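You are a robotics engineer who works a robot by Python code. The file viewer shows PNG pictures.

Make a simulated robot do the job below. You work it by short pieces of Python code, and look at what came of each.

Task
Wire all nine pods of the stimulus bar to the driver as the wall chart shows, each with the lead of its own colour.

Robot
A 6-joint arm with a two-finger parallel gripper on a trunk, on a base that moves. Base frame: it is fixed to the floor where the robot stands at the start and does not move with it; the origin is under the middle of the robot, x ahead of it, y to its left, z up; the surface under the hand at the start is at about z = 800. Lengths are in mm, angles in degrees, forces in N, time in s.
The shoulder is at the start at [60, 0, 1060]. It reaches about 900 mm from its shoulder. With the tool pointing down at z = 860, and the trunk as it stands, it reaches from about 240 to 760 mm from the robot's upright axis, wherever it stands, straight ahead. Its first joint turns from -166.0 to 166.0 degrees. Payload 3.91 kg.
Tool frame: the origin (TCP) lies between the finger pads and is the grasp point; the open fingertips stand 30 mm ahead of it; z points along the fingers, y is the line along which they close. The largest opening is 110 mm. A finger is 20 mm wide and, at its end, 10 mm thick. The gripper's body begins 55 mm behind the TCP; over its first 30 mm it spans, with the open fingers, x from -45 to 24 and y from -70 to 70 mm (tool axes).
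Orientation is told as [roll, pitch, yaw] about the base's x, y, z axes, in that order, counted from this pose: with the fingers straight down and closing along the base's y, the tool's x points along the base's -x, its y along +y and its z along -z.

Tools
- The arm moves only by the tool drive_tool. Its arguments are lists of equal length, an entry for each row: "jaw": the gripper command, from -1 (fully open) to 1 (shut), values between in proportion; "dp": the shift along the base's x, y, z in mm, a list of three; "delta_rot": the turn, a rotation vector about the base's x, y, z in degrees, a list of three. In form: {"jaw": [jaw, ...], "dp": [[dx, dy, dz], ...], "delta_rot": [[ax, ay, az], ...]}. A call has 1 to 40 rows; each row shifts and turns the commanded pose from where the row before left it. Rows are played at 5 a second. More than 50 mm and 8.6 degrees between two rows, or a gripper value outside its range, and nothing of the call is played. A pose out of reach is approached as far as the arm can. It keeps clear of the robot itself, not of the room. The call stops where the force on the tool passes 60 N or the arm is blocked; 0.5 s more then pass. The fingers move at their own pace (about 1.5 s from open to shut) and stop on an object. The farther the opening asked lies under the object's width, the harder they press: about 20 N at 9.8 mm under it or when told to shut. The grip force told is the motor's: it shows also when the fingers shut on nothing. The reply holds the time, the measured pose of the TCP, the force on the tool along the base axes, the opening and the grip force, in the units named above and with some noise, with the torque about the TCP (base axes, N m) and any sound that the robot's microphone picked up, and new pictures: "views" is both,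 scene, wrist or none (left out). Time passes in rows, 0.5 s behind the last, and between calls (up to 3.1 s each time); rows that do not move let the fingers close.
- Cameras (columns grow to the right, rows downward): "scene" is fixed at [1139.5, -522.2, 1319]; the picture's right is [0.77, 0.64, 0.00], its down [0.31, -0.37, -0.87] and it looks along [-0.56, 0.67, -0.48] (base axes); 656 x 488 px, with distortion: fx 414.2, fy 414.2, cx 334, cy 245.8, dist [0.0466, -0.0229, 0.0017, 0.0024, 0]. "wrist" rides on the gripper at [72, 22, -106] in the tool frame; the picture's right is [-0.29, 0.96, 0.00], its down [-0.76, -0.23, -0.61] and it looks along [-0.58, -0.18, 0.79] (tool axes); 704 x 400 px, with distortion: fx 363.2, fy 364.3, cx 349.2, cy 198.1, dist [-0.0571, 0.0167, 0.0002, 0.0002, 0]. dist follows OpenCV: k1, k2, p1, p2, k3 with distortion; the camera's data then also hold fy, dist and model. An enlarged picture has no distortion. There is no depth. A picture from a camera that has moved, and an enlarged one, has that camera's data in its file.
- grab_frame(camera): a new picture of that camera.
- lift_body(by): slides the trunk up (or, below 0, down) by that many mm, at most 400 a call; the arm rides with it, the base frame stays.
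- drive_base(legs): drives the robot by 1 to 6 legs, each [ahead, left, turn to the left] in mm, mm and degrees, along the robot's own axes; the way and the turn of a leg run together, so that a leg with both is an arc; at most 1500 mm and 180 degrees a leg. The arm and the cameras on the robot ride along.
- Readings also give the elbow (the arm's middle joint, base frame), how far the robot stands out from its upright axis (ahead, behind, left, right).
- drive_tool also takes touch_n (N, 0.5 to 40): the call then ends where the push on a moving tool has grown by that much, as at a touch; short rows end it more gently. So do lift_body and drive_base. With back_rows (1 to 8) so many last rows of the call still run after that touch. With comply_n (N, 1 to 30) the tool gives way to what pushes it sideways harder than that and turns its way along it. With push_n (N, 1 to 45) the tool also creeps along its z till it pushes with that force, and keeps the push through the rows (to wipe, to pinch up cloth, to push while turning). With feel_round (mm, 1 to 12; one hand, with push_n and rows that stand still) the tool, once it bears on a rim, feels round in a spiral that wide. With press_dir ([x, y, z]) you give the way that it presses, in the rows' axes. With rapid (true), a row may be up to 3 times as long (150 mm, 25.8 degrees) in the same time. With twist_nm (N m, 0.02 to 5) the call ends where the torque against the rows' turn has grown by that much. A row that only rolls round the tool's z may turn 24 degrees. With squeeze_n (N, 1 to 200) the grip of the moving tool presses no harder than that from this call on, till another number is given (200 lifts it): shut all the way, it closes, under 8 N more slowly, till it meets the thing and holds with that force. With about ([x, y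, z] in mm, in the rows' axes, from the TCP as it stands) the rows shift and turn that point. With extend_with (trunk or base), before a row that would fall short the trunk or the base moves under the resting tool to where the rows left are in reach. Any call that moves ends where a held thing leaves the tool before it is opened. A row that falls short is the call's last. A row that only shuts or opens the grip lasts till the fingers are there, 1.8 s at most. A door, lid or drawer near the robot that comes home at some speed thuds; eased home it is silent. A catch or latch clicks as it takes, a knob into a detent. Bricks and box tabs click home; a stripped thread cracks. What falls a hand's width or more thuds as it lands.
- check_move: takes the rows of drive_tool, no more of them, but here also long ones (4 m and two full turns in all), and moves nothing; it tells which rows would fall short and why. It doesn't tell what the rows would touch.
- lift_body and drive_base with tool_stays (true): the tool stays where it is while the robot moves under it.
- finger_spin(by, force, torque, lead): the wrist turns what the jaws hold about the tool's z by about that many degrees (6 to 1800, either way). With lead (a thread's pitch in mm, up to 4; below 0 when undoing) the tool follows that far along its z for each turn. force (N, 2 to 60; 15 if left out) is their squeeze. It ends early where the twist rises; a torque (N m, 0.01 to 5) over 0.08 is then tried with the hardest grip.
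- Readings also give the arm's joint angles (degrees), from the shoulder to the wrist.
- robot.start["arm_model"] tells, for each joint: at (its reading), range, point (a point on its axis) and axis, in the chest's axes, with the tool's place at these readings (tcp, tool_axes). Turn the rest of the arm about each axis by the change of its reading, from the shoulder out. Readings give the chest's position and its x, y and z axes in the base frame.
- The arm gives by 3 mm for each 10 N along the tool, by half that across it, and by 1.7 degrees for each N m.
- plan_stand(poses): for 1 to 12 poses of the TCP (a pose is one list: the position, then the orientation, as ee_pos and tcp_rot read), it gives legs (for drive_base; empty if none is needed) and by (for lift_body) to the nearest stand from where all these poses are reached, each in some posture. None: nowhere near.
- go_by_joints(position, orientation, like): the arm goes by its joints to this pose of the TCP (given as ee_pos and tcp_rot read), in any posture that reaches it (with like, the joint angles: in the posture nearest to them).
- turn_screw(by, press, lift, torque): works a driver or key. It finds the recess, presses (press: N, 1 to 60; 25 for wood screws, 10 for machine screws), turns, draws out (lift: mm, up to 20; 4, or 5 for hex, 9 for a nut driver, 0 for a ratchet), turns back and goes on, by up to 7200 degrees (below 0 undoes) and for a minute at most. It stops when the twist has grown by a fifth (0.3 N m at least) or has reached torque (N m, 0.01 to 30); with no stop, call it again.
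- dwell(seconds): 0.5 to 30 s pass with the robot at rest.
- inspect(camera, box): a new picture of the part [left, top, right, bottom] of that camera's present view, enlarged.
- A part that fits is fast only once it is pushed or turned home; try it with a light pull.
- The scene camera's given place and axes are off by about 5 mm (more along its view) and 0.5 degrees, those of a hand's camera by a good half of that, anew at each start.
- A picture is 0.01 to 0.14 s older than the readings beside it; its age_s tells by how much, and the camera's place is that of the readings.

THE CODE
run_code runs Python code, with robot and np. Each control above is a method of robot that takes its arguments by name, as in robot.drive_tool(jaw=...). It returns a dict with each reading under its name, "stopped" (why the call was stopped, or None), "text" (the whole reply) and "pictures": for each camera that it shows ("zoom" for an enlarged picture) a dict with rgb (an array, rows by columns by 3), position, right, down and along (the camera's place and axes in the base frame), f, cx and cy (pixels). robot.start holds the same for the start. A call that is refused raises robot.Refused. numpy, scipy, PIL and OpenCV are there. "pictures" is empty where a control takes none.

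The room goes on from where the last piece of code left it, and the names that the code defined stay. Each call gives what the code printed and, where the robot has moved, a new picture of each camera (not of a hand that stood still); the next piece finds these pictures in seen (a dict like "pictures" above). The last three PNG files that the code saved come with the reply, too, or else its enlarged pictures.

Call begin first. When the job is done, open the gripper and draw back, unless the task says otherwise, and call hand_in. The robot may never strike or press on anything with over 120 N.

Request:
begin()

```text
The code runs in /workdir/runs/start0.
t: 0.0
ee_pos: [452.4, 26.5, 1094.5]
tcp_rot: [0.1, 0.0, 0.0]
force: [1.4, -0.1, -0.9]
ft_torque: [0.0, 0.02, 0.02]
opening: 109.7
gripper_force: 0.0
joint angles: [-3.8, 16.8, 0.0, 88.3, 0.0, 74.9, 3.8]
elbow: [135.9, 3.5, 1418.6]
trunk travel left (down, up): [-500.0, 90.0]
robot x, y, heading: [0.7, -3.2, -0.1]
stands out: [498.0, 296.0, 296.0, 296.0]
chest position: [-0.5, 0.5, 1059.9]
chest axes: [[1.0, 0.0, -0.0005], [0.0, 1.0, -0.0005], [0.0005, 0.0005, 1.0]]
at 0 s; pictures: scene, wrist
```

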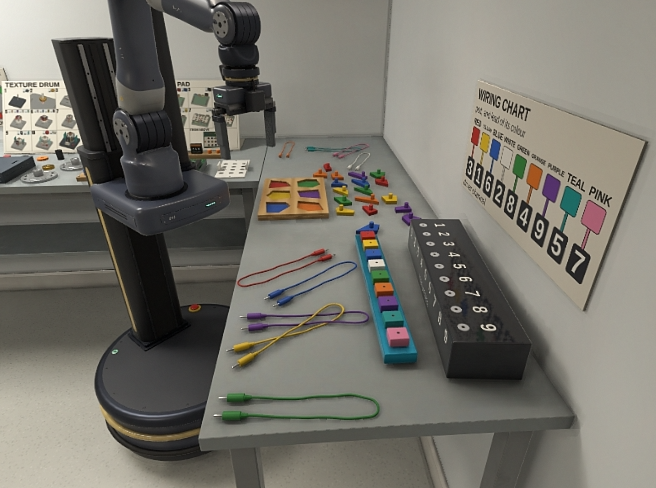

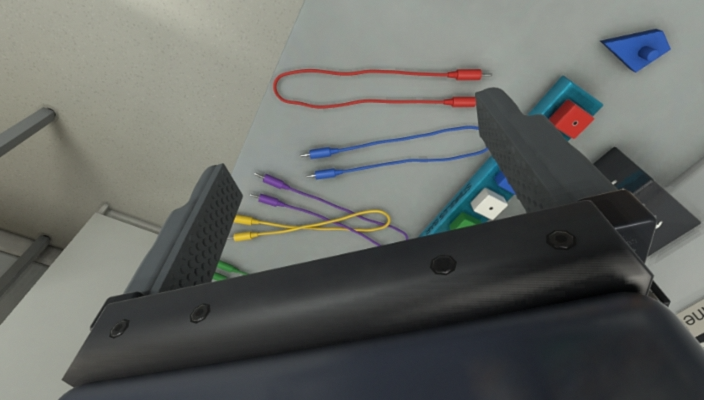

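```python
print(robot.start.keys())
print({k:v for k,v in robot.start.items() if k!='pictures'})
for c,p in robot.start['pictures'].items():
    print(c,{k:(v if k!='rgb' else v.shape) for k,v in p.items()})
r=robot.inspect(camera='scene',box=[450,70,656,320])
r=robot.inspect(camera='scene',box=[340,200,540,390])
r=robot.inspect(camera='scene',box=[250,130,430,240])
```

```text
dict_keys(['stopped', 'text', 't', 'ee_pos', 'tcp_rot', 'force', 'ft_torque', 'opening', 'gripper_force', 'joint angles', 'elbow', 'trunk travel left (down, up)', 'robot x, y, heading', 'stands out', 'chest position', 'chest axes', 'pictures', 'arm_model'])
{'stopped': None, 'text': 't: 0.0\nee_pos: [452.4, 26.5, 1094.5]\ntcp_rot: [0.1, 0.0, 0.0]\nforce: [1.4, -0.1, -0.9]\nft_torque: [0.0, 0.02, 0.02]\nopening: 109.7\ngripper_force: 0.0\njoint angles: [-3.8, 16.8, 0.0, 88.3, 0.0, 74.9, 3.8]\nelbow: [135.9, 3.5, 1418.6]\ntrunk travel left (down, up): [-500.0, 90.0]\nrobot x, y, heading: [0.7, -3.2, -0.1]\nstands out: [498.0, 296.0, 296.0, 296.0]\nchest position: [-0.5, 0.5, 1059.9]\nchest axes: [[1.0, 0.0, -0.0005], [0.0, 1.0, -0.0005], [0.0005, 0.0005, 1.0]]', 't': 0.0, 'ee_pos': [452.4, 26.5, 1094.5], 'tcp_rot': [0.1, 0.0, 0.0], 'force': [1.4, -0.1, -0.9], 'ft_torque': [0.0, 0.02, 0.02], 'opening': 109.7, 'gripper_force': 0.0, 'joint angles': [-3.8, 16.8, 0.0, 88.3, 0.0, 74.9, 3.8], 'elbow': [135.9, 3.5, 1418.6], 'trunk travel left (down, up)': [-500.0, 90.0], 'robot x, y, heading': [0.7, -3.2, -0.1], 'stands out': [498.0, 296.0, 296.0, 296.0], 'chest position': [-0.5, 0.5, 1059.9], 'chest axes': [[1.0, 0.0, -0.0005], [0.0, 1.0, -0.0005], [0.0005, 0.0005, 1.0]], 'arm_model': {'at': [-3.78, 16.76, 0.0, 88.35, 0.0, 74.89, 3.78], 'range': [[-164.0, 164.0], [-84.0, 118.0], [0.0, 0.0], [2.0, 152.0],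 [-164.0, 164.0], [-115.0, 115.0], [-172.0, 172.0]], 'point': [[59.6, -0.5, -165.4], [59.5, -0.5, 0.2], [90.9, 1.5, 104.8], [135.4, 4.3, 357.4], [231.2, 10.7, 300.5], [451.3, 25.2, 241.1], [451.4, 25.3, 171.1]], 'axis': [[0.0005, 0.0005, -1.0], [-0.0659, 0.9978, 0.0005], [0.0, 0.0, 0.0], [-0.0659, 0.9978, 0.0005], [0.9635, 0.0638, -0.26], [-0.0659, 0.9978, 0.0005], [0.0005, 0.0005, -1.0]], 'slides': [False, False, False, False, False, False, False], 'tcp': [451.4, 25.3, 36.1], 'tool_axes': [[-1.0, 0.0, -0.0005], [0.0, 1.0, 0.0005], [0.0005, 0.0005, -1.0]]}}
scene {'position': array([1139.5, -522.2, 1319. ]), 'right': array([0.7664, 0.6424, 0.    ]), 'down': array([ 0.3112, -0.3712, -0.8749]), 'along': array([-0.562 ,  0.6705, -0.4844]), 'f': 414.2, 'cx': 334.0, 'cy': 245.8, 'fy': 414.2, 'dist': array([ 0.0466, -0.0229,  0.0017,  0.0024,  0.    ]), 'model': 'radial', 'age_s': 0.103, 'rgb': (488, 656, 3)}
wrist {'position': array([ 379.6,   49.7, 1202. ]), 'right': array([2.898e-01, 9.571e-01, 3.000e-04]), 'down': array([ 0.7599, -0.2303,  0.6079]), 'along': array([ 0.5819, -0.1759, -0.794 ]), 'f': 363.2, 'cx': 349.2, 'cy': 198.1, 'fy': 364.3, 'dist': array([-0.0571,  0.0167,  0.0002,  0.0002,  0.    ]), 'model': 'radial', 'age_s': 0.034, 'rgb': (400, 704, 3)}
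at 0 s; pictures: 002_zoom.png, 003_zoom.png, 004_zoom.png
```

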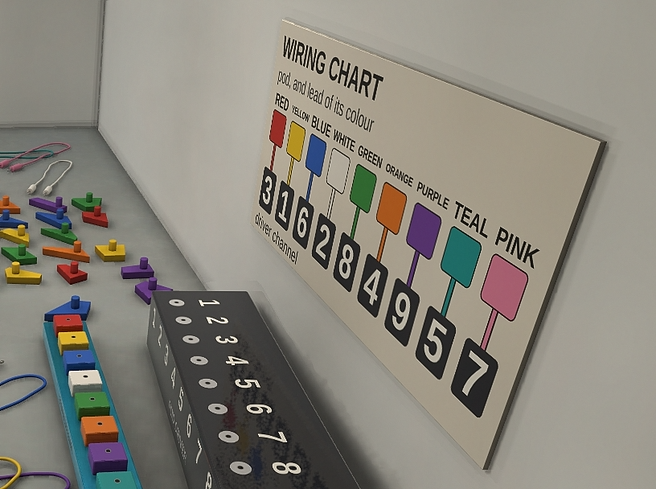

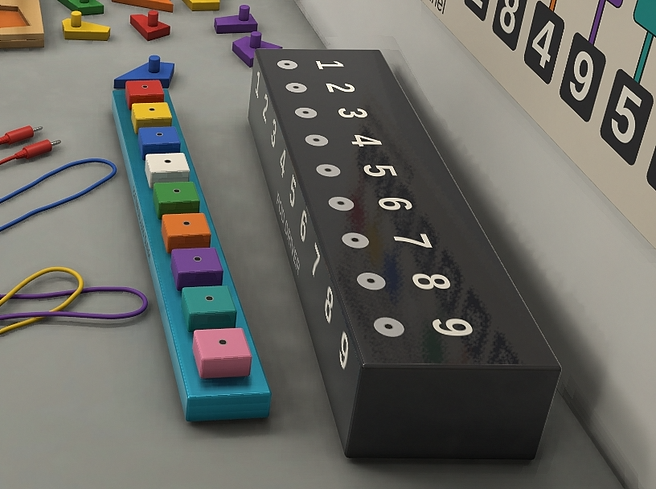

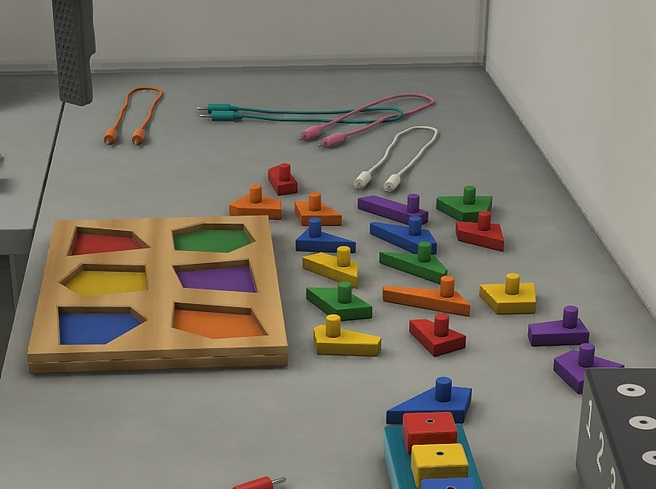

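```python
import cv2, json
from PIL import Image
from scipy.spatial.transform import Rotation as Rot
np.set_printoptions(precision=2,suppress=True)
def ray(p,u,v):
    u=float(u);v=float(v)
    f=p['f'];fy=p.get('fy',f)
    if p.get('dist') is not None:
        K=np.array([[f,0,p['cx']],[0,fy,p['cy']],[0,0,1]])
        x,y=cv2.undistortPoints(np.array([[[u,v]]]),K,np.array(p['dist'],float))[0,0]
    else:
        x=(u-p['cx'])/f;y=(v-p['cy'])/fy
    d=np.array(p['along'])+x*np.array(p['right'])+y*np.array(p['down'])
    return np.array(p['position'],float),d/np.linalg.norm(d)
def onz(p,u,v,z):
    o,d=ray(p,u,v);return o+d*(z-o[2])/d[2]
def proj(p,P):
    q=np.array(P,float)-p['position']
    x=q@p['right']/(q@p['along']);y=q@p['down']/(q@p['along'])
    if p.get('dist') is not None:
        k1,k2,p1,p2,k3=p['dist'];r2=x*x+y*y
        s=1+k1*r2+k2*r2*r2+k3*r2**3
        x,y=x*s+2*p1*x*y+p2*(r2+2*x*x),y*s+p1*(r2+2*y*y)+2*p2*x*y
    return np.array([p['cx']+p['f']*x,p['cy']+p.get('fy',p['f'])*y])
def tri(rays):
    A=np.zeros((3,3));b=np.zeros(3)
    for o,d in rays:
        M=np.eye(3)-np.outer(d,d);A+=M;b+=M@o
    P=np.linalg.solve(A,b)
    return P,[np.linalg.norm((np.eye(3)-np.outer(d,d))@(P-o)) for o,d in rays]
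S0=robot.start['pictures']['scene'];W0=robot.start['pictures']['wrist']
for n,uv in dict(tabFL=(199,439),tabFR=(577,417),tabBR=(383,136),tabBL=(268,137),barN=(400,362),barF=(366,236),drvNL=(447,378),drvNR=(522,379),green=(230,398),red=(322,252),orange=(283,156),teal=(310,148),pink=(338,155),white=(352,167)).items():
    print(n,onz(S0,*uv,800))
print(tri([ray(S0,368,233),ray(W0,575,123)]))
print(tri([ray(S0,377,261),ray(W0,491,208)]))
print(tri([ray(S0,328,249),ray(W0,491,75)]))
r=robot.inspect(camera='scene',box=[205,240,385,440])
r=robot.inspect(camera='scene',box=[270,130,380,180])
r=robot.inspect(camera='wrist',box=[400,40,520,120])
print({k:v for k,v in r['pictures']['zoom'].items() if k!='rgb'})
```

```text
tabFL [ 749.76 -351.11  800.  ]
tabFR [1141.32   28.47  800.  ]
tabBR [   3.53 1208.7   800.  ]
tabBL [-418.52  832.3   800.  ]
barN [887.1  -45.63 800.  ]
barF [568.46 293.59 800.  ]
drvNL [964.18 -26.48 800.  ]
drvNR [1056.7   50.5  800. ]
green [ 725.9  -279.78  800.  ]
red [534.9  152.07 800.  ]
orange [-134.2   660.13  800.  ]
teal [-129.42  823.16  800.  ]
pink [ 35.56 821.12 800.  ]
white [180.25 732.21 800.  ]
(array([613.88, 235.95, 846.3 ]), [np.float64(0.6765721402509937), np.float64(0.6765721402510948)])
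(array([708.25, 139.24, 846.23]), [np.float64(0.5740604103503679), np.float64(0.5740604103501691)])
(array([549.33, 159.28, 811.08]), [np.float64(0.5221922254621282), np.float64(0.522192225462188)])
{'position': array([ 379.6,   49.7, 1202. ]), 'right': array([0.29, 0.96, 0.  ]), 'down': array([ 0.76, -0.23,  0.61]), 'along': array([ 0.58, -0.18, -0.79]), 'f': 1738.5, 'cx': -187.8, 'cy': 770.9, 'age_s': 0.034}
at 0 s; pictures: 005_zoom.png, 006_zoom.png, 007_zoom.png
```

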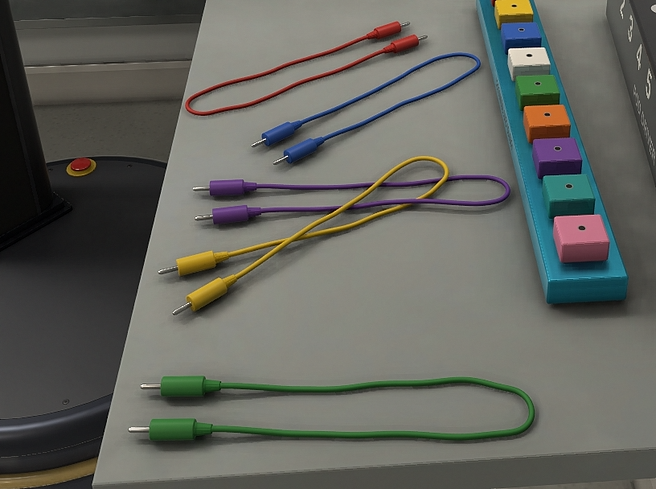

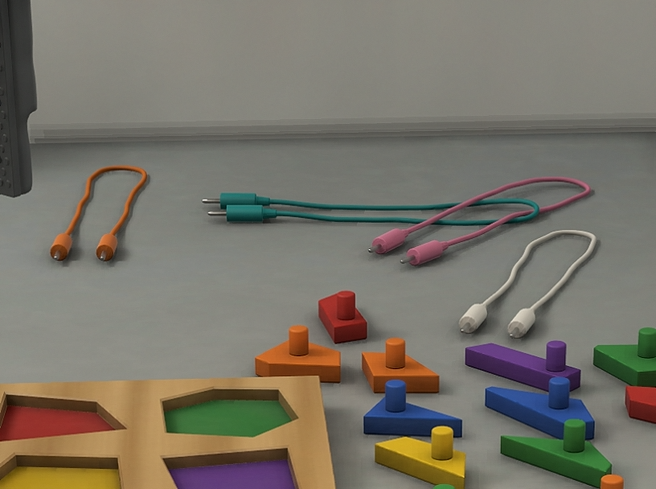

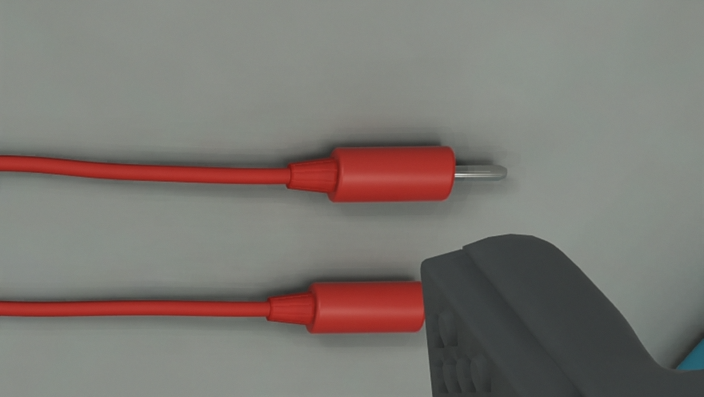

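```python
for i in range(5):
    r=robot.dwell(seconds=0.5)
    print(r['ee_pos'],r['tcp_rot'],r['force'],r['opening'],r['joint angles'],r['robot x, y, heading'],r['chest position'])
    w=robot.grab_frame(camera='wrist');print(w['pictures']['wrist']['position'],w['pictures']['wrist']['along'],list(w.keys()))
print(r['text'])
r=robot.inspect(camera='scene',box=[180,40,320,160])
r=robot.inspect(camera='scene',box=[40,130,340,488])
r=robot.inspect(camera='scene',box=[460,110,620,290])
```

```text
[452.2, 26.4, 1094.2] [0.0, 0.0, 0.0] [0.5, -0.7, 0.3] 109.7 [-3.8, 16.8, 0.0, 88.4, 0.0, 74.9, 3.8] [0.7, -3.2, -0.1] [-0.5, 0.5, 1059.9]
[ 379.4   49.7 1201.7] [ 0.58 -0.18 -0.79] ['stopped', 'text', 'taken', 'pictures']
[452.1, 26.4, 1094.1] [0.0, 0.0, 0.0] [0.9, -0.3, -0.2] 109.7 [-3.8, 16.8, 0.0, 88.4, 0.0, 74.9, 3.8] [0.7, -3.2, -0.1] [-0.5, 0.5, 1059.9]
[ 379.4   49.7 1201.7] [ 0.58 -0.18 -0.79] ['stopped', 'text', 'taken', 'pictures']
[452.1, 26.5, 1094.1] [0.0, 0.0, 0.0] [-0.5, 0.5, -0.1] 109.7 [-3.8, 16.8, 0.0, 88.4, 0.0, 74.9, 3.8] [0.7, -3.2, -0.1] [-0.5, 0.5, 1059.9]
[ 379.4   49.7 1201.7] [ 0.58 -0.18 -0.79] ['stopped', 'text', 'taken', 'pictures']
[452.1, 26.5, 1094.1] [0.0, 0.0, 0.0] [-0.2, 0.3, -0.5] 109.7 [-3.8, 16.8, 0.0, 88.4, 0.0, 74.9, 3.8] [0.7, -3.2, -0.1] [-0.5, 0.5, 1059.9]
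[ 379.4   49.7 1201.7] [ 0.58 -0.18 -0.79] ['stopped', 'text', 'taken', 'pictures']
[452.1, 26.5, 1094.1] [0.0, 0.0, 0.0] [-0.4, -1.3, 0.5] 109.7 [-3.8, 16.8, 0.0, 88.4, 0.0, 74.9, 3.8] [0.7, -3.2, -0.1] [-0.5, 0.5, 1059.9]
[ 379.4   49.7 1201.7] [ 0.58 -0.18 -0.79] ['stopped', 'text', 'taken', 'pictures']
t: 2.5
ee_pos: [452.1, 26.5, 1094.1]
tcp_rot: [0.0, 0.0, 0.0]
force: [-0.4, -1.3, 0.5]
mean force: [-0.37, -0.09, 0.2]
ft_torque: [-0.03, -0.01, 0.02]
opening: 109.7
gripper_force: 0.1
joint angles: [-3.8, 16.8, 0.0, 88.4, 0.0, 74.9, 3.8]
elbow: [135.9, 3.5, 1418.6]
trunk travel left (down, up): [-500.0, 90.0]
robot x, y, heading: [0.7, -3.2, -0.1]
stands out: [497.0, 296.0, 296.0, 296.0]
chest position: [-0.5, 0.5, 1059.9]
chest axes: [[1.0, 0.0, -0.0005], [0.0, 1.0, -0.0005], [0.0005, 0.0005, 1.0]]
at 3 s; pictures: scene, wrist, 018_zoom.png, 019_zoom.png, 020_zoom.png
```

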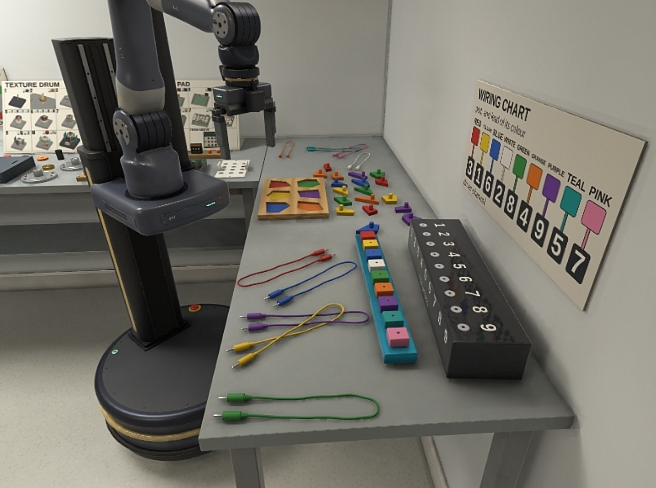

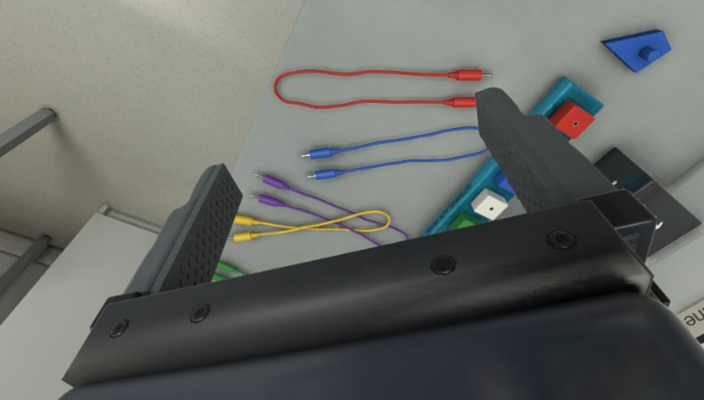

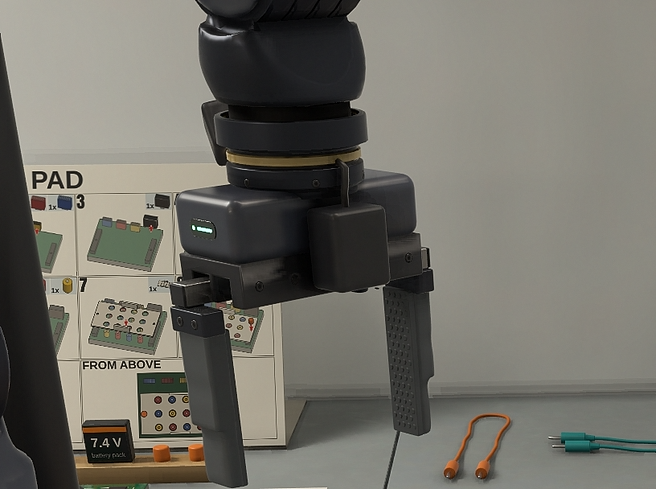

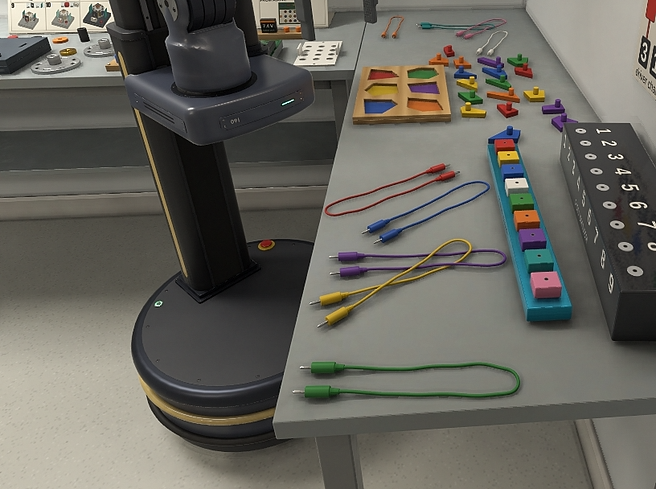

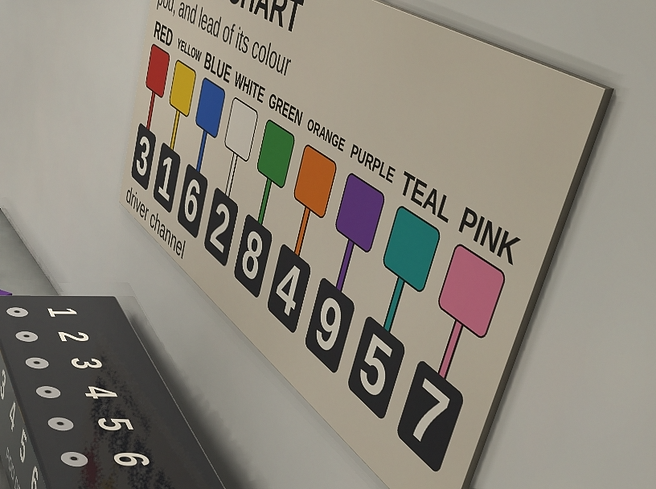

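```python
PSI=np.radians(44.6)
RT=Rot.from_euler('z',PSI).as_matrix()   # table->base
def B(p): return RT@np.array(p,float)
def T(p): return RT.T@np.array(p,float)
R0=np.diag([-1.,1,-1])
def Rof(r): return Rot.from_euler('xyz',r['tcp_rot'],degrees=True).as_matrix()@R0
def rpy(R): return Rot.from_matrix(R@R0).as_euler('xyz',degrees=True)
class St: pass
st=St(); st.r=r0=robot.dwell(seconds=0.5); st.jaw=-1.0
def pose():  # table axes
    return T(st.r['ee_pos']), RT.T@Rof(st.r)
def toolR(az,tilt,cam='up'):
    # table axes. fingers lean toward azimuth az (deg from +u) by tilt from straight down; camera on the upper(front) or lower(back) side
    a=np.array([np.cos(np.radians(az)),np.sin(np.radians(az)),0]);t=np.radians(tilt)
    z=a*np.sin(t)+np.array([0,0,-1.])*np.cos(t)
    x=a*np.cos(t)+np.array([0,0,1.])*np.sin(t)
    if cam!='up': x=-x
    return np.column_stack([x,np.cross(z,x),z])
def jawfor(w): return float(np.clip(1-2*w/110.,-1,1))
def mkrows(p0,Ra,p1,Rb,step=30,rstep=6,ease=False):
    dp=B(p1)-B(p0); rv=RT@Rot.from_matrix(Rb@Ra.T).as_rotvec(degrees=True)
    n=max(1,int(np.ceil(max(np.linalg.norm(dp)/step,np.linalg.norm(rv)/rstep))))
    return [(dp/n).tolist()]*n,[(rv/n).tolist()]*n
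def drive(dp,dr,jaw=None,**kw):
    if jaw is not None: st.jaw=jaw
    for i in range(0,len(dp),40):
        r=robot.drive_tool(jaw=[st.jaw]*len(dp[i:i+40]),dp=dp[i:i+40],delta_rot=dr[i:i+40],**kw); st.r=r
        if r['stopped']: print('STOPPED',r['stopped']); break
    return r
def move(p,R=None,step=30,rstep=6,jaw=None,**kw):
    p0,Ra=pose()
    if R is None:R=Ra
    dp,dr=mkrows(p0,Ra,np.array(p,float),R,step,rstep)
    return drive(dp,dr,jaw,**kw)
def chk(p,R=None):
    p0,Ra=pose()
    if R is None:R=Ra
    dp,dr=mkrows(p0,Ra,np.array(p,float),R,45,8)
    return robot.check_move(jaw=[st.jaw]*len(dp),dp=dp,delta_rot=dr)['text']
def show():
    p,R=pose();r=st.r
    print('t',r['t'],'p',p,'z',R[:,2],'x',R[:,0],'F',T(r.get('mean force',r['force'])),'open',r['opening'],'gf',r['gripper_force'],'q',r['joint angles'])
def tp(p):
    q=dict(p)
    for k in('position','right','down','along'): q[k]=T(p[k])
    return q
def grab(c='wrist'): return tp(robot.grab_frame(camera=c)['pictures'][c])
def zoom(box,c='wrist'): return tp(robot.inspect(camera=c,box=[int(round(b)) for b in box])['pictures']['zoom'])
def save(name,img): Image.fromarray(np.ascontiguousarray(img)).save(name+'.png')
S0t=tp(S0)
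for uv in [(0,189),(255,181),(130,186),(0,215),(100,245),(240,460),(500,440)]: print(uv,onz(S0t,*uv,800))
show()
print(chk([430,-200,1100],toolR(0,-15,'down')))
```

```text
(0, 189) [-572.88  251.08  800.  ]
(255, 181) [275.58 265.72 800.  ]
(130, 186) [-150.78  247.46  800.  ]
(0, 215) [-444.71   30.79  800.  ]
(100, 245) [ -80.2  -183.53  800.  ]
(240, 460) [ 348.02 -812.81  800.  ]
(500, 440) [ 704.72 -810.27  800.  ]
t 3.1 p [ 340.51 -298.57 1094.1 ] z [ 0.  0. -1.] x [-0.71  0.7   0.  ] F [ 0.1  -0.23  0.  ] open 109.7 gf 0.1 q [-3.8, 16.8, 0.0, 88.4, 0.0, 74.9, 3.8]
every row is in reach
at 3 s; pictures: scene, wrist
```

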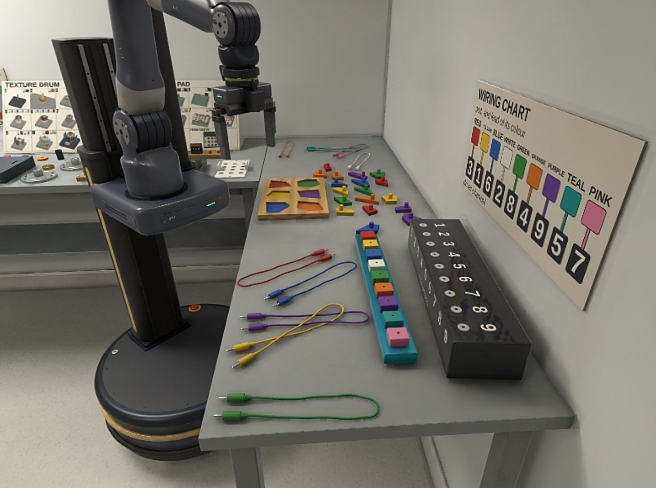

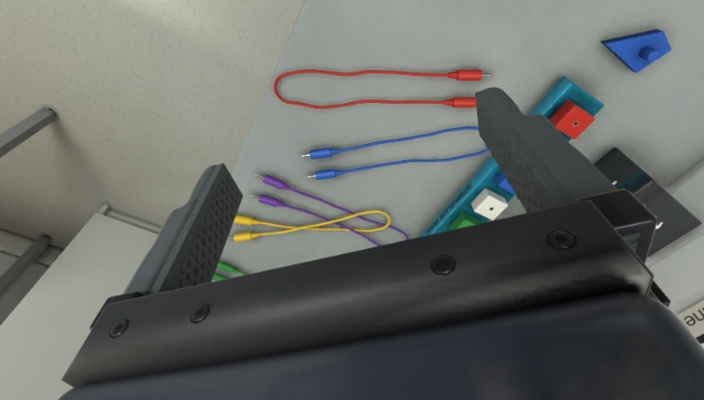

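```python
move([450,0,1120],toolR(0,0,'down'),step=45,rstep=8);show()
Wa=grab();save('a',Wa['rgb'])
move([400,300,1120],toolR(60,0,'down'),step=45,rstep=8);show()
Wb=grab();save('b',Wb['rgb'])
move([430,470,1100],toolR(75,0,'down'),step=45,rstep=8);show()
Wc=grab()
```

```text
t 5.6 p [ 449.23    0.24 1121.3 ] z [ 0.  0. -1.] x [-1.  0. -0.] F [ 0.   -0.57  0.4 ] open 109.7 gf 0.0 q [-50.4, 17.7, 0.0, 82.4, 0.0, 79.7, 5.9]
t 8.3 p [ 401.1   300.64 1115.4 ] z [-0. -0. -1.] x [-0.5  -0.86  0.  ] F [ 0.14 -0.42 -0.4 ] open 109.7 gf 0.1 q [-88.3, 31.1, 0.0, 65.0, 0.0, 83.9, -16.1]
t 9.6 p [ 429.68  471.19 1102.6 ] z [ 0. -0. -1.] x [-0.25 -0.97  0.  ] F [0.28 0.43 0.1 ] open 109.7 gf 0.0 q [-97.6, 62.2, 0.0, 13.5, -0.3, 104.2, -22.5]
at 10 s; pictures: scene, wrist, a.png, b.png
```

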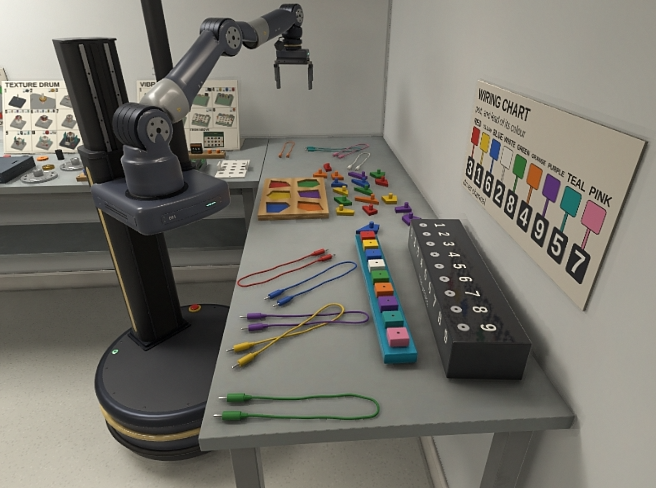

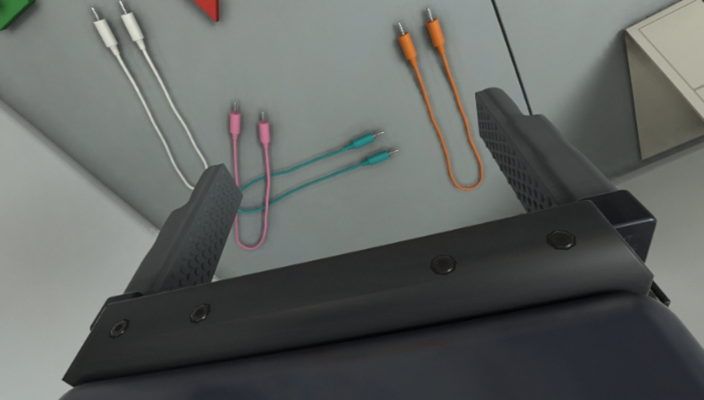

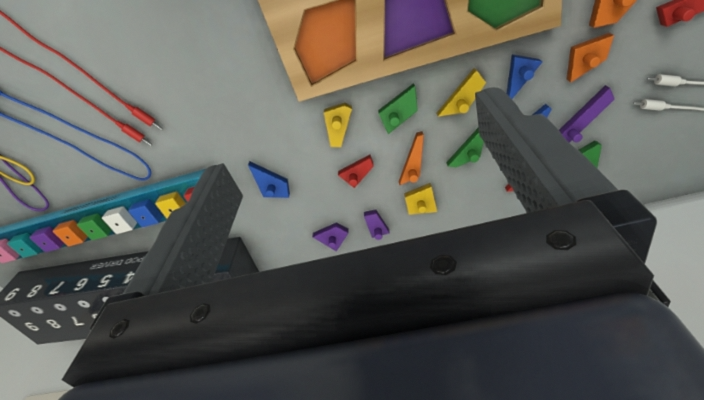

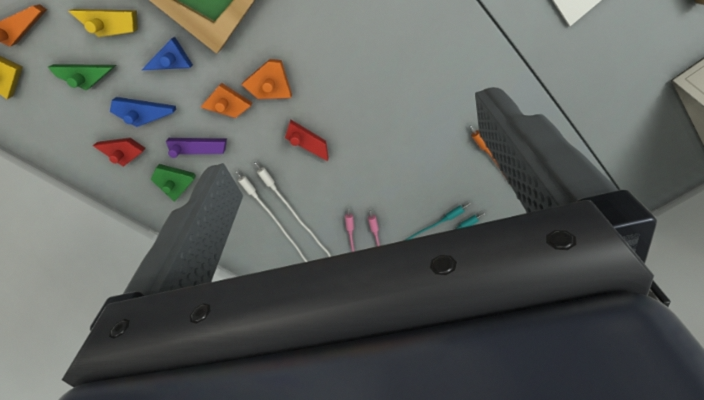

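```python
def ortho(p,ur,vr,z=803,s=1.5,grid=50):
    # picture: up = +u, left = +v
    H=int((ur[1]-ur[0])*s);W=int((vr[1]-vr[0])*s)
    uu=ur[1]-(np.arange(H)+.5)/s;vv=vr[1]-(np.arange(W)+.5)/s
    Ug,Vg=np.meshgrid(uu,vv,indexing='ij')
    q=np.stack([Ug,Vg,np.full_like(Ug,z)],-1)-p['position']
    d=q@p['along'];x=q@p['right']/d;y=q@p['down']/d
    bad=(d<=0)|(x*x+y*y>2.0)
    if p.get('dist') is not None:
        k1,k2,p1,p2,k3=p['dist'];r2=x*x+y*y;sc=1+k1*r2+k2*r2*r2
        x,y=x*sc+2*p1*x*y+p2*(r2+2*x*x),y*sc+p1*(r2+2*y*y)+2*p2*x*y
    mx=(p['cx']+p['f']*x).astype(np.float32);my=(p['cy']+p.get('fy',p['f'])*y).astype(np.float32);mx[bad]=-10
    im=cv2.remap(np.ascontiguousarray(p['rgb']),mx,my,cv2.INTER_CUBIC)
    if grid:
        ov=im.copy()
        for g in np.arange(np.ceil(ur[0]/grid)*grid,ur[1],grid):
            y_=int((ur[1]-g)*s);cv2.line(ov,(0,y_),(W,y_),(255,255,255),1);cv2.putText(im,'%d'%g,(2,y_-2),0,.4,(255,255,0),1);cv2.putText(ov,'%d'%g,(2,y_-2),0,.4,(255,255,0),1)
        for g in np.arange(np.ceil(vr[0]/grid)*grid,vr[1],grid):
            x_=int((vr[1]-g)*s);cv2.line(ov,(x_,0),(x_,H),(255,255,255),1);cv2.putText(im,'%d'%g,(x_+2,12),0,.4,(255,255,0),1);cv2.putText(ov,'%d'%g,(x_+2,12),0,.4,(255,255,0),1)
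        im=cv2.addWeighted(im,.75,ov,.25,0)
    return im
st.r=robot.dwell(seconds=1);show()
save('a',ortho(Wc,(250,850),(300,900)))
move([450,0,1130],toolR(0,0,'down'),step=45,rstep=8);show()
move([470,-400,1130],toolR(0,-20,'down'),step=45,rstep=8);show()
st.r=robot.dwell(seconds=1);show()
Wd=grab();save('b',ortho(Wd,(250,850),(-800,-100)))
save('c',ortho(S0t,(250,850),(-800,-50)))
W0t=tp(W0)
print(onz(W0t,100,212,800),onz(W0t,0,325,800),onz(W0t,160,232,800))
```

```text
t 10.6 p [ 431.53  470.07 1102.5 ] z [ 0. -0. -1.] x [-0.25 -0.97  0.  ] F [ 0.06 -0.16  0.19] open 109.7 gf 0.1 q [-97.5, 62.2, 0.0, 13.5, -0.2, 104.1, -22.4]
t 13.7 p [ 446.92   -1.97 1132.1 ] z [ 0.  0. -1.] x [-1. -0. -0.] F [-0.28  0.14  0.4 ] open 109.7 gf 0.0 q [-50.2, 16.8, 0.0, 81.7, 0.0, 81.2, 5.5]
t 16.1 p [ 470.12 -398.01 1130.  ] z [-0.35  0.   -0.94] x [-0.94  0.    0.35] F [-0.35 -1.2   0.3 ] open 109.7 gf 0.1 q [-8.9, 53.4, 0.0, 27.5, -12.7, 115.2, -39.3]
t 17.1 p [ 469.62 -397.8  1130.6 ] z [-0.35  0.   -0.94] x [-0.94  0.    0.35] F [ 0.29  0.05 -0.2 ] open 109.7 gf 0.0 q [-8.9, 53.6, 0.0, 27.3, -12.7, 115.3, -39.3]
[ 142.25 -699.3   800.  ] [  -13.62 -1121.04   800.  ] [ 229.85 -696.36  800.  ]
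at 17 s; pictures: scene, wrist, a.png, b.png, c.png
```

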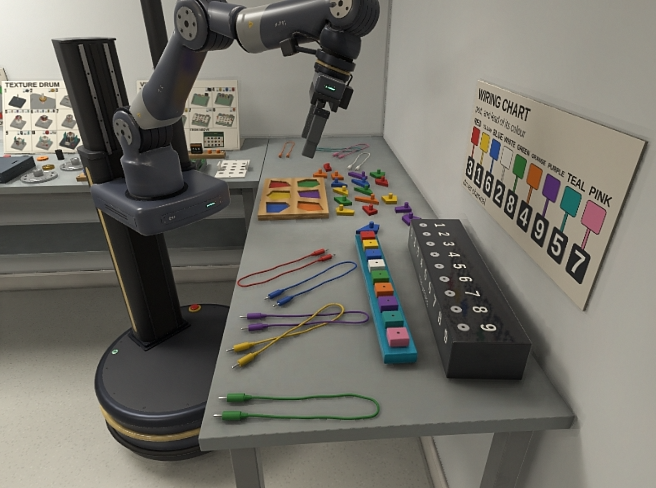

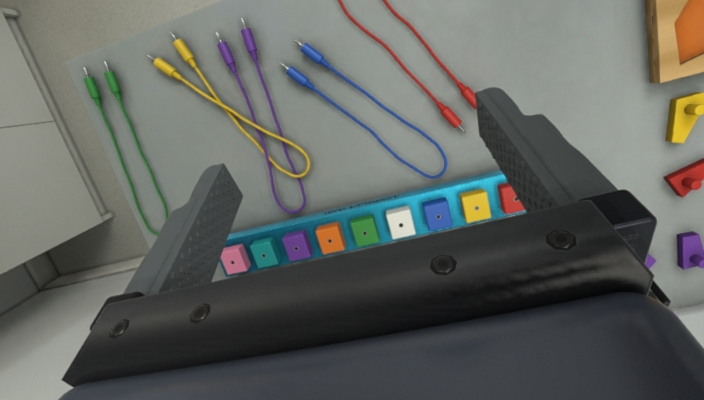

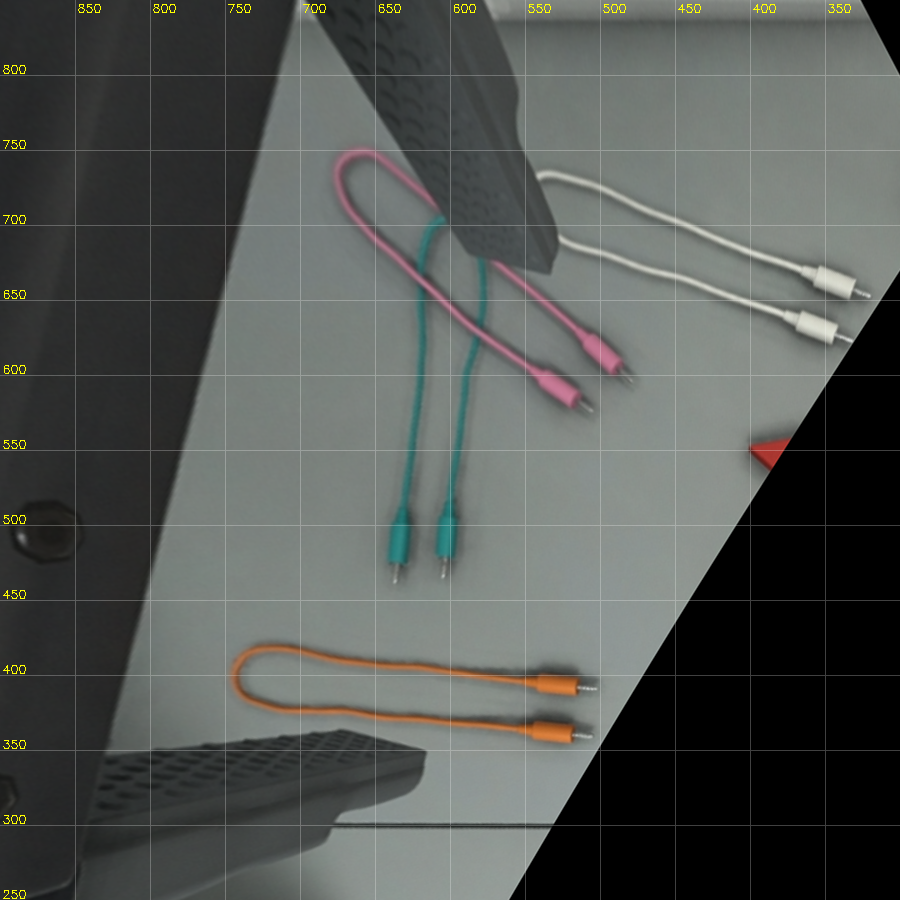

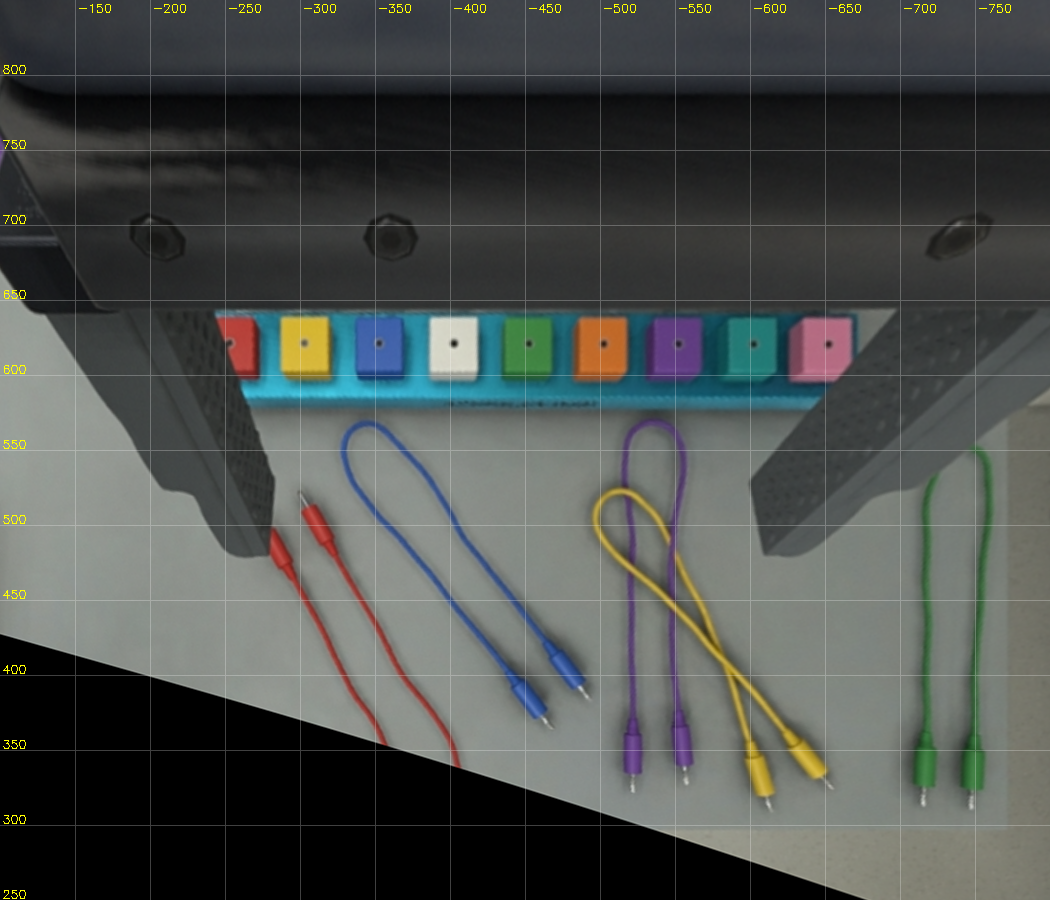

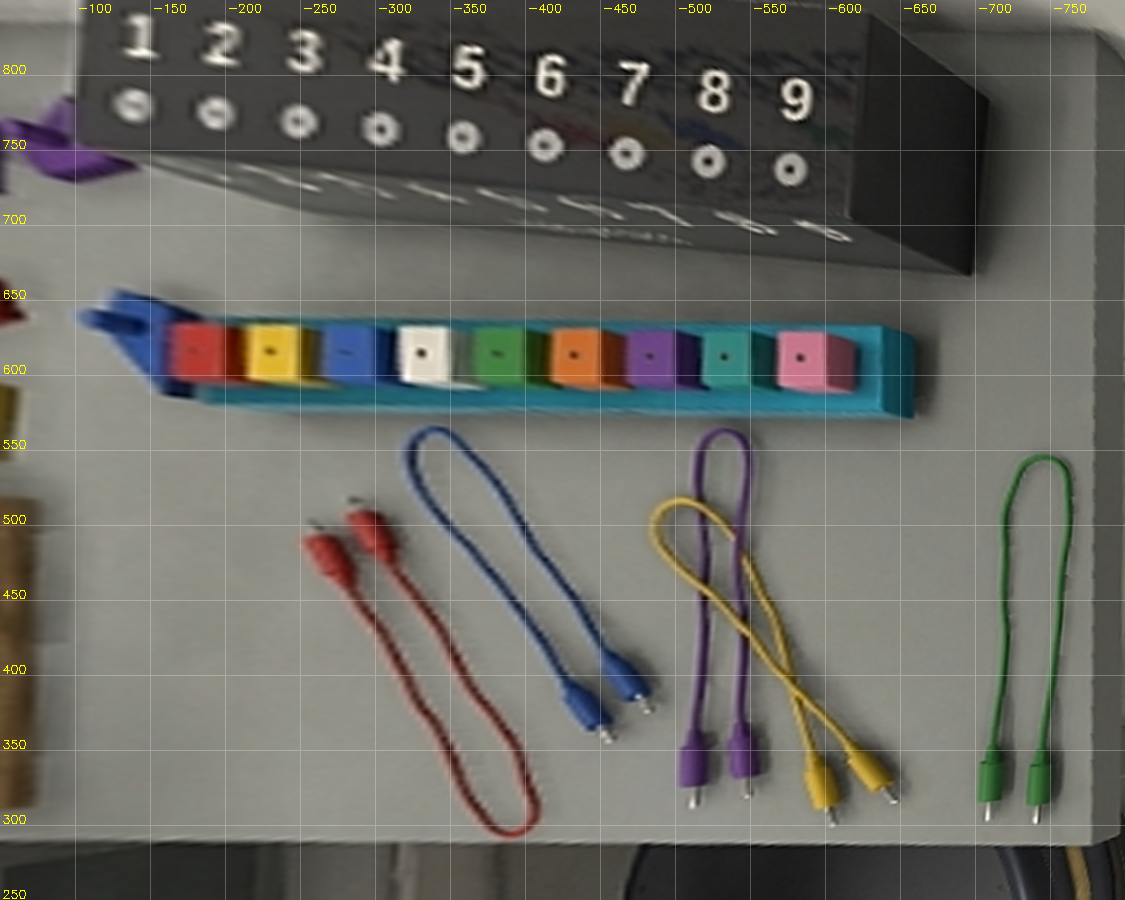

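```python
from scipy.optimize import least_squares
AM=robot.start['arm_model']
JI=[0,1,3,4,5,6]
Jp=np.array(AM['point'])[JI];Ja=np.array(AM['axis'])[JI];Ja/=np.linalg.norm(Ja,axis=1)[:,None];Jq=np.array(AM['at'])[JI];Jr=np.array(AM['range'])[JI]
def rotm(a,t):
    K=np.array([[0,-a[2],a[1]],[a[2],0,-a[0]],[-a[1],a[0],0]]);return np.eye(3)+np.sin(t)*K+(1-np.cos(t))*K@K
def fk(q,pts=False):
    R=np.eye(3);t=np.zeros(3);P=[];A=[]
    for i in range(6):
        P.append(R@Jp[i]+t);A.append(R@Ja[i])
        Ri=rotm(Ja[i],np.radians(q[i]-Jq[i]));t=t+R@(Jp[i]-Ri@Jp[i]);R=R@Ri
    p=R@np.array(AM['tcp'])+t;Rt=R@np.array(AM['tool_axes']).T
    return (p,Rt,np.array(P),np.array(A)) if pts else (p,Rt)
def stand():
    x,y,h=st.r['robot x, y, heading'];c=T(st.r['chest position']);return np.array([c[0],c[1],h-44.6,c[2]])
def qnow(): return np.array(st.r['joint angles'])[JI]
def ik(p,R,sd=None,q0=None):
    if sd is None: sd=stand()
    Rc=Rot.from_euler('z',sd[2],degrees=True).as_matrix()
    pc=Rc.T@(np.array(p,float)-[sd[0],sd[1],sd[3]]);Rl=Rc.T@R
    # analytic-ish seed
    w=pc-205*Rl[:,2];q1=-np.degrees(np.arctan2(w[1],w[0]-59.6))
    if q0 is None:
        q=np.array([q1,30,80,0,70,0.])
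        for it in range(40):
            _,_,P,A=fk(q,True);e=w-P[4]
            J=np.array([np.cross(A[i],P[4]-P[i]) for i in range(3)]).T
            q[:3]+=np.clip(np.degrees(np.linalg.solve(J.T@J+100*np.eye(3),J.T@e)),-20,20);q[2]=max(q[2],0)
            if np.linalg.norm(e)<.05:break
        q[3:]=0;_,Rt,P,A=fk(q,True);f=A[3];y=A[4];z=Rl[:,2];dn=np.cross(y,f)
        q[4]=np.degrees(np.arccos(np.clip(f@z,-1,1)));q[3]=np.degrees(np.arctan2(np.cross(dn,z)@f,dn@z))
        _,Rt,P,A=fk(q,True);q[5]=np.degrees(np.arctan2(np.cross(Rt[:,0],Rl[:,0])@A[5],Rt[:,0]@Rl[:,0]))
    else: q=np.array(q0,float)
    for it in range(40):
        pp,Rt,P,A=fk(q,True);e=np.r_[pc-pp,200*Rot.from_matrix(Rl@Rt.T).as_rotvec()]
        if np.linalg.norm(e)<.05:break
        J=np.array([np.r_[np.cross(A[i],pp-P[i]),200*A[i]] for i in range(6)]).T
        q+=np.clip(np.degrees(np.linalg.solve(J.T@J+10*np.eye(6),J.T@e)),-15,15)
    mar=np.min(np.minimum(q-Jr[:,0],Jr[:,1]-q))
    if np.linalg.norm(e)>1: mar=-99
    return q,mar
print(stand(),ik(*pose()),qnow())
def pickpose(c,az,th):
    R=toolR(az,th,'up');return np.array(c)-R[:,2]*24,R
picks=dict(red=((500,-305,808),30),blue=((400,-475,808),-143),yel=((345,-635,808),-140),yel2=((333,-605,808),-165),pur=((348,-522,808),180),grn=((340,-715,808),180))
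for sd in [(0,0,-44.6,1060),(0,0,-44.6,1150),(60,-100,-30,1150),(60,-250,0,1150),(60,-400,0,1150),(60,-400,0,1060)]:
    print(sd)
    for n,(c,az) in picks.items():
        print('  ',n,[ (th,int(ik(*pickpose(c,az,th),sd)[1])) for th in (45,55)],ik(*pickpose(c,az,55),sd)[0].round())
    for c in [(604,-228,885),(604,-588,885),(690,-650,915)]:
        print('  ins',c,ik(c,toolR(0,35,'down'),sd))
```

```text
[   1.14   -0.56  -44.7  1060.1 ] (array([ -9.19,  53.58,  27.59, -12.79, 115.12, -39.28]), np.float64(-0.12013724800172554)) [ -8.9  53.6  27.3 -12.7 115.3 -39.3]
(0, 0, -44.6, 1060)
   red [(45, 57), (55, 53)] [ 6. 65. 84. 78. 56. 38.]
   blue [(45, 38), (55, 31)] [-12.  78.  49. -50.  84. -49.]
   yel [(45, 30), (55, 27)] [  2.  86.  30. -57.  78. -66.]
   yel2 [(45, 7), (55, -99)] [  3. 117. -22. -54. 118. -80.]
   pur [(45, 11), (55, -2)] [ -0.  99.   2. -40. 118. -51.]
   grn [(45, -99), (55, -99)] [  9. 110.   0. -43. 105. -52.]
  ins (604, -228, 885) (array([-21.92,  51.28,  83.7 ,  46.98,  17.58, -64.52]), np.float64(66.71939302893614))
  ins (604, -588, 885) (array([  6.24,  96.01, -11.21,  27.56,  73.34, -53.66]), -99)
  ins (690, -650, 915) (array([  4.31, 107.05, -10.28,  18.1 ,  78.2 , -51.57]), -99)
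(0, 0, -44.6, 1150)
   red [(45, 44), (55, 40)] [ 6. 78. 77. 82. 55. 31.]
   blue [(45, 33), (55, 27)] [-12.  90.  40. -51.  81. -46.]
   yel [(45, 21), (55, 15)] [  2. 100.  17. -57.  78. -66.]
   yel2 [(45, -99), (55, -99)] [  3. 108.   0. -37. 103. -61.]
   pur [(45, 6), (55, -99)] [ -0. 108.   0. -31. 110. -42.]
   grn [(45, -99), (55, -99)] [  9. 140. -23. -68. 129. -77.]
  ins (604, -228, 885) (array([-21.92,  62.84,  81.5 ,  77.65,  13.06, -96.24]), np.float64(55.16470790911059))
  ins (604, -588, 885) (array([  6.18,  88.99,   4.52,  31.98,  52.11, -65.39]), -99)
  ins (690, -650, 915) (array([  4.09,  93.36,   0.  ,  42.11,  40.07, -77.88]), -99)
(60, -100, -30, 1150)
   red [(45, 48), (55, 43)] [20. 74. 99. 95. 54.  8.]
   blue [(45, 43), (55, 38)] [ -2.  80.  70. -52.  71. -29.]
   yel [(45, 39), (55, 34)] [ 16.  83.  59. -64.  65. -42.]
   yel2 [(45, 35), (55, 29)] [ 17.  88.  45. -47.  84. -40.]
   pur [(45, 35), (55, 24)] [ 13.  87.  48. -34.  91. -29.]
   grn [(45, -99), (55, -99)] [ 24. 110.   0. -36. 104. -52.]
  ins (604, -228, 885) (array([ -15.39,   56.73,  100.96,  144.44,   14.35, -157.36]), np.float64(14.637799343384046))
  ins (604, -588, 885) (array([ 20.66,  74.04,  53.02,  45.52,  38.38, -83.59]), np.float64(43.96208510768447))
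  ins (690, -650, 915) (array([ 18.42,  94.05,   3.13,  29.24,  61.32, -57.76]), np.float64(1.1311741565107907))
(60, -250, 0, 1150)
   red [(45, 37), (55, 39)] [ 34.  76. 113. 121.  59. -10.]
   blue [(45, 46), (55, 41)] [ 15.  77.  81. -43.  70. -18.]
   yel [(45, 45), (55, 40)] [ 36.  77.  79. -62.  64. -25.]
   yel2 [(45, 43), (55, 38)] [ 38.  80.  69. -42.  76. -25.]
   pur [(45, 44), (55, 33)] [ 33.  80.  70. -27.  81. -16.]
   grn [(45, 30), (55, 19)] [ 49.  93.  33. -38.  96. -37.]
  ins (604, -228, 885) (array([  -3.51,   55.8 ,  104.78, -172.41,   15.61,  175.54]), np.float64(-8.406328311704726))
  ins (604, -588, 885) (array([  42.61,   64.18,   77.69,   65.84,   25.13, -100.65]), np.float64(53.81947287223663))
  ins (690, -650, 915) (array([ 41.41,  72.23,  50.52,  39.68,  36.38, -69.6 ]), np.float64(45.768597984081495))
(60, -400, 0, 1150)
   red [(45, 6), (55, 9)] [ -0.  79. 119. 155.  71.  -9.]
   blue [(45, 47), (55, 41)] [ -5.  76.  84. -27.  72. -11.]
   yel [(45, 48), (55, 43)] [ 17.  75.  93. -51.  62. -12.]
   yel2 [(45, 47), (55, 41)] [ 22.  76.  85. -31.  70. -12.]
   pur [(45, 47), (55, 40)] [ 16.  76.  84. -14.  74.  -6.]
   grn [(45, 42), (55, 31)] [ 38.  81.  65. -30.  83. -20.]
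  ins (604, -228, 885) (array([ -25.17,   57.68,   97.49, -117.32,   15.95,  139.3 ]), np.float64(32.70137442920597))
  ins (604, -588, 885) (array([  27.06,   58.02,   96.2 ,  111.63,   16.25, -135.17]), np.float64(36.82869551139993))
  ins (690, -650, 915) (array([ 28.84,  62.07,  74.44,  54.13,  19.91, -76.74]), np.float64(55.93192125086131))
(60, -400, 0, 1060)
   red [(45, 10), (55, 10)] [ -0.  60. 129. 153.  63.  -5.]
   blue [(45, 46), (55, 36)] [ -5.  63.  91. -26.  78. -14.]
   yel [(45, 47), (55, 48)] [ 17.  60. 100. -48.  67. -18.]
   yel2 [(45, 48), (55, 38)] [ 22.  62.  93. -30.  76. -15.]
   pur [(45, 44), (55, 34)] [ 16.  63.  91. -13.  81.  -7.]
   grn [(45, 37), (55, 27)] [ 38.  69.  73. -30.  88. -22.]
  ins (604, -228, 885) (array([-25.18,  44.2 ,  99.8 , -75.66,  14.59,  96.25]), np.float64(52.20199375158316))
  ins (604, -588, 885) (array([ 27.05,  44.73,  98.49,  72.57,  15.82, -94.65]), np.float64(53.5068501777417))
  ins (690, -650, 915) (array([ 28.84,  51.7 ,  75.38,  38.19,  26.51, -59.44]), np.float64(66.29602034453319))
at 17 s; pictures: none, as the robot has not moved
```

```python
print([onz(S0t,*uv,0).round() for uv in [(0,487),(200,487),(0,400),(100,440)]])
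move([360,-330,1100],toolR(-40,0,'down'),step=45,rstep=8);show()
r=robot.drive_base(legs=[[0,0,44.7],[0,-390,0]]);st.r=r;print(r['stopped'],stand());show()
```

```text
[array([-550., -283.,    0.]), array([  83., -340.,    0.]), array([-761.,   77.,    0.]), array([-302., -139.,    0.])]
t 18.9 p [ 361.38 -329.54 1098.9 ] z [ 0. -0. -1.] x [-0.77  0.64 -0.01] F [-0.01  0.85 -0.2 ] open 109.7 gf 0.0 q [-2.4, 21.7, 0.0, 81.2, 0.0, 76.7, -2.3]
None [  -6.34 -388.82   -0.7  1060.4 ]
t 23.4 p [ 482.22 -379.19 1099.2 ] z [ 0. -0. -1.] x [-1.   -0.07 -0.  ] F [ 0.5  -0.92  0.5 ] open 109.7 gf 0.1 q [-2.4, 21.7, 0.0, 81.3, -0.1, 76.7, -2.3]
at 23 s; pictures: scene, wrist
```

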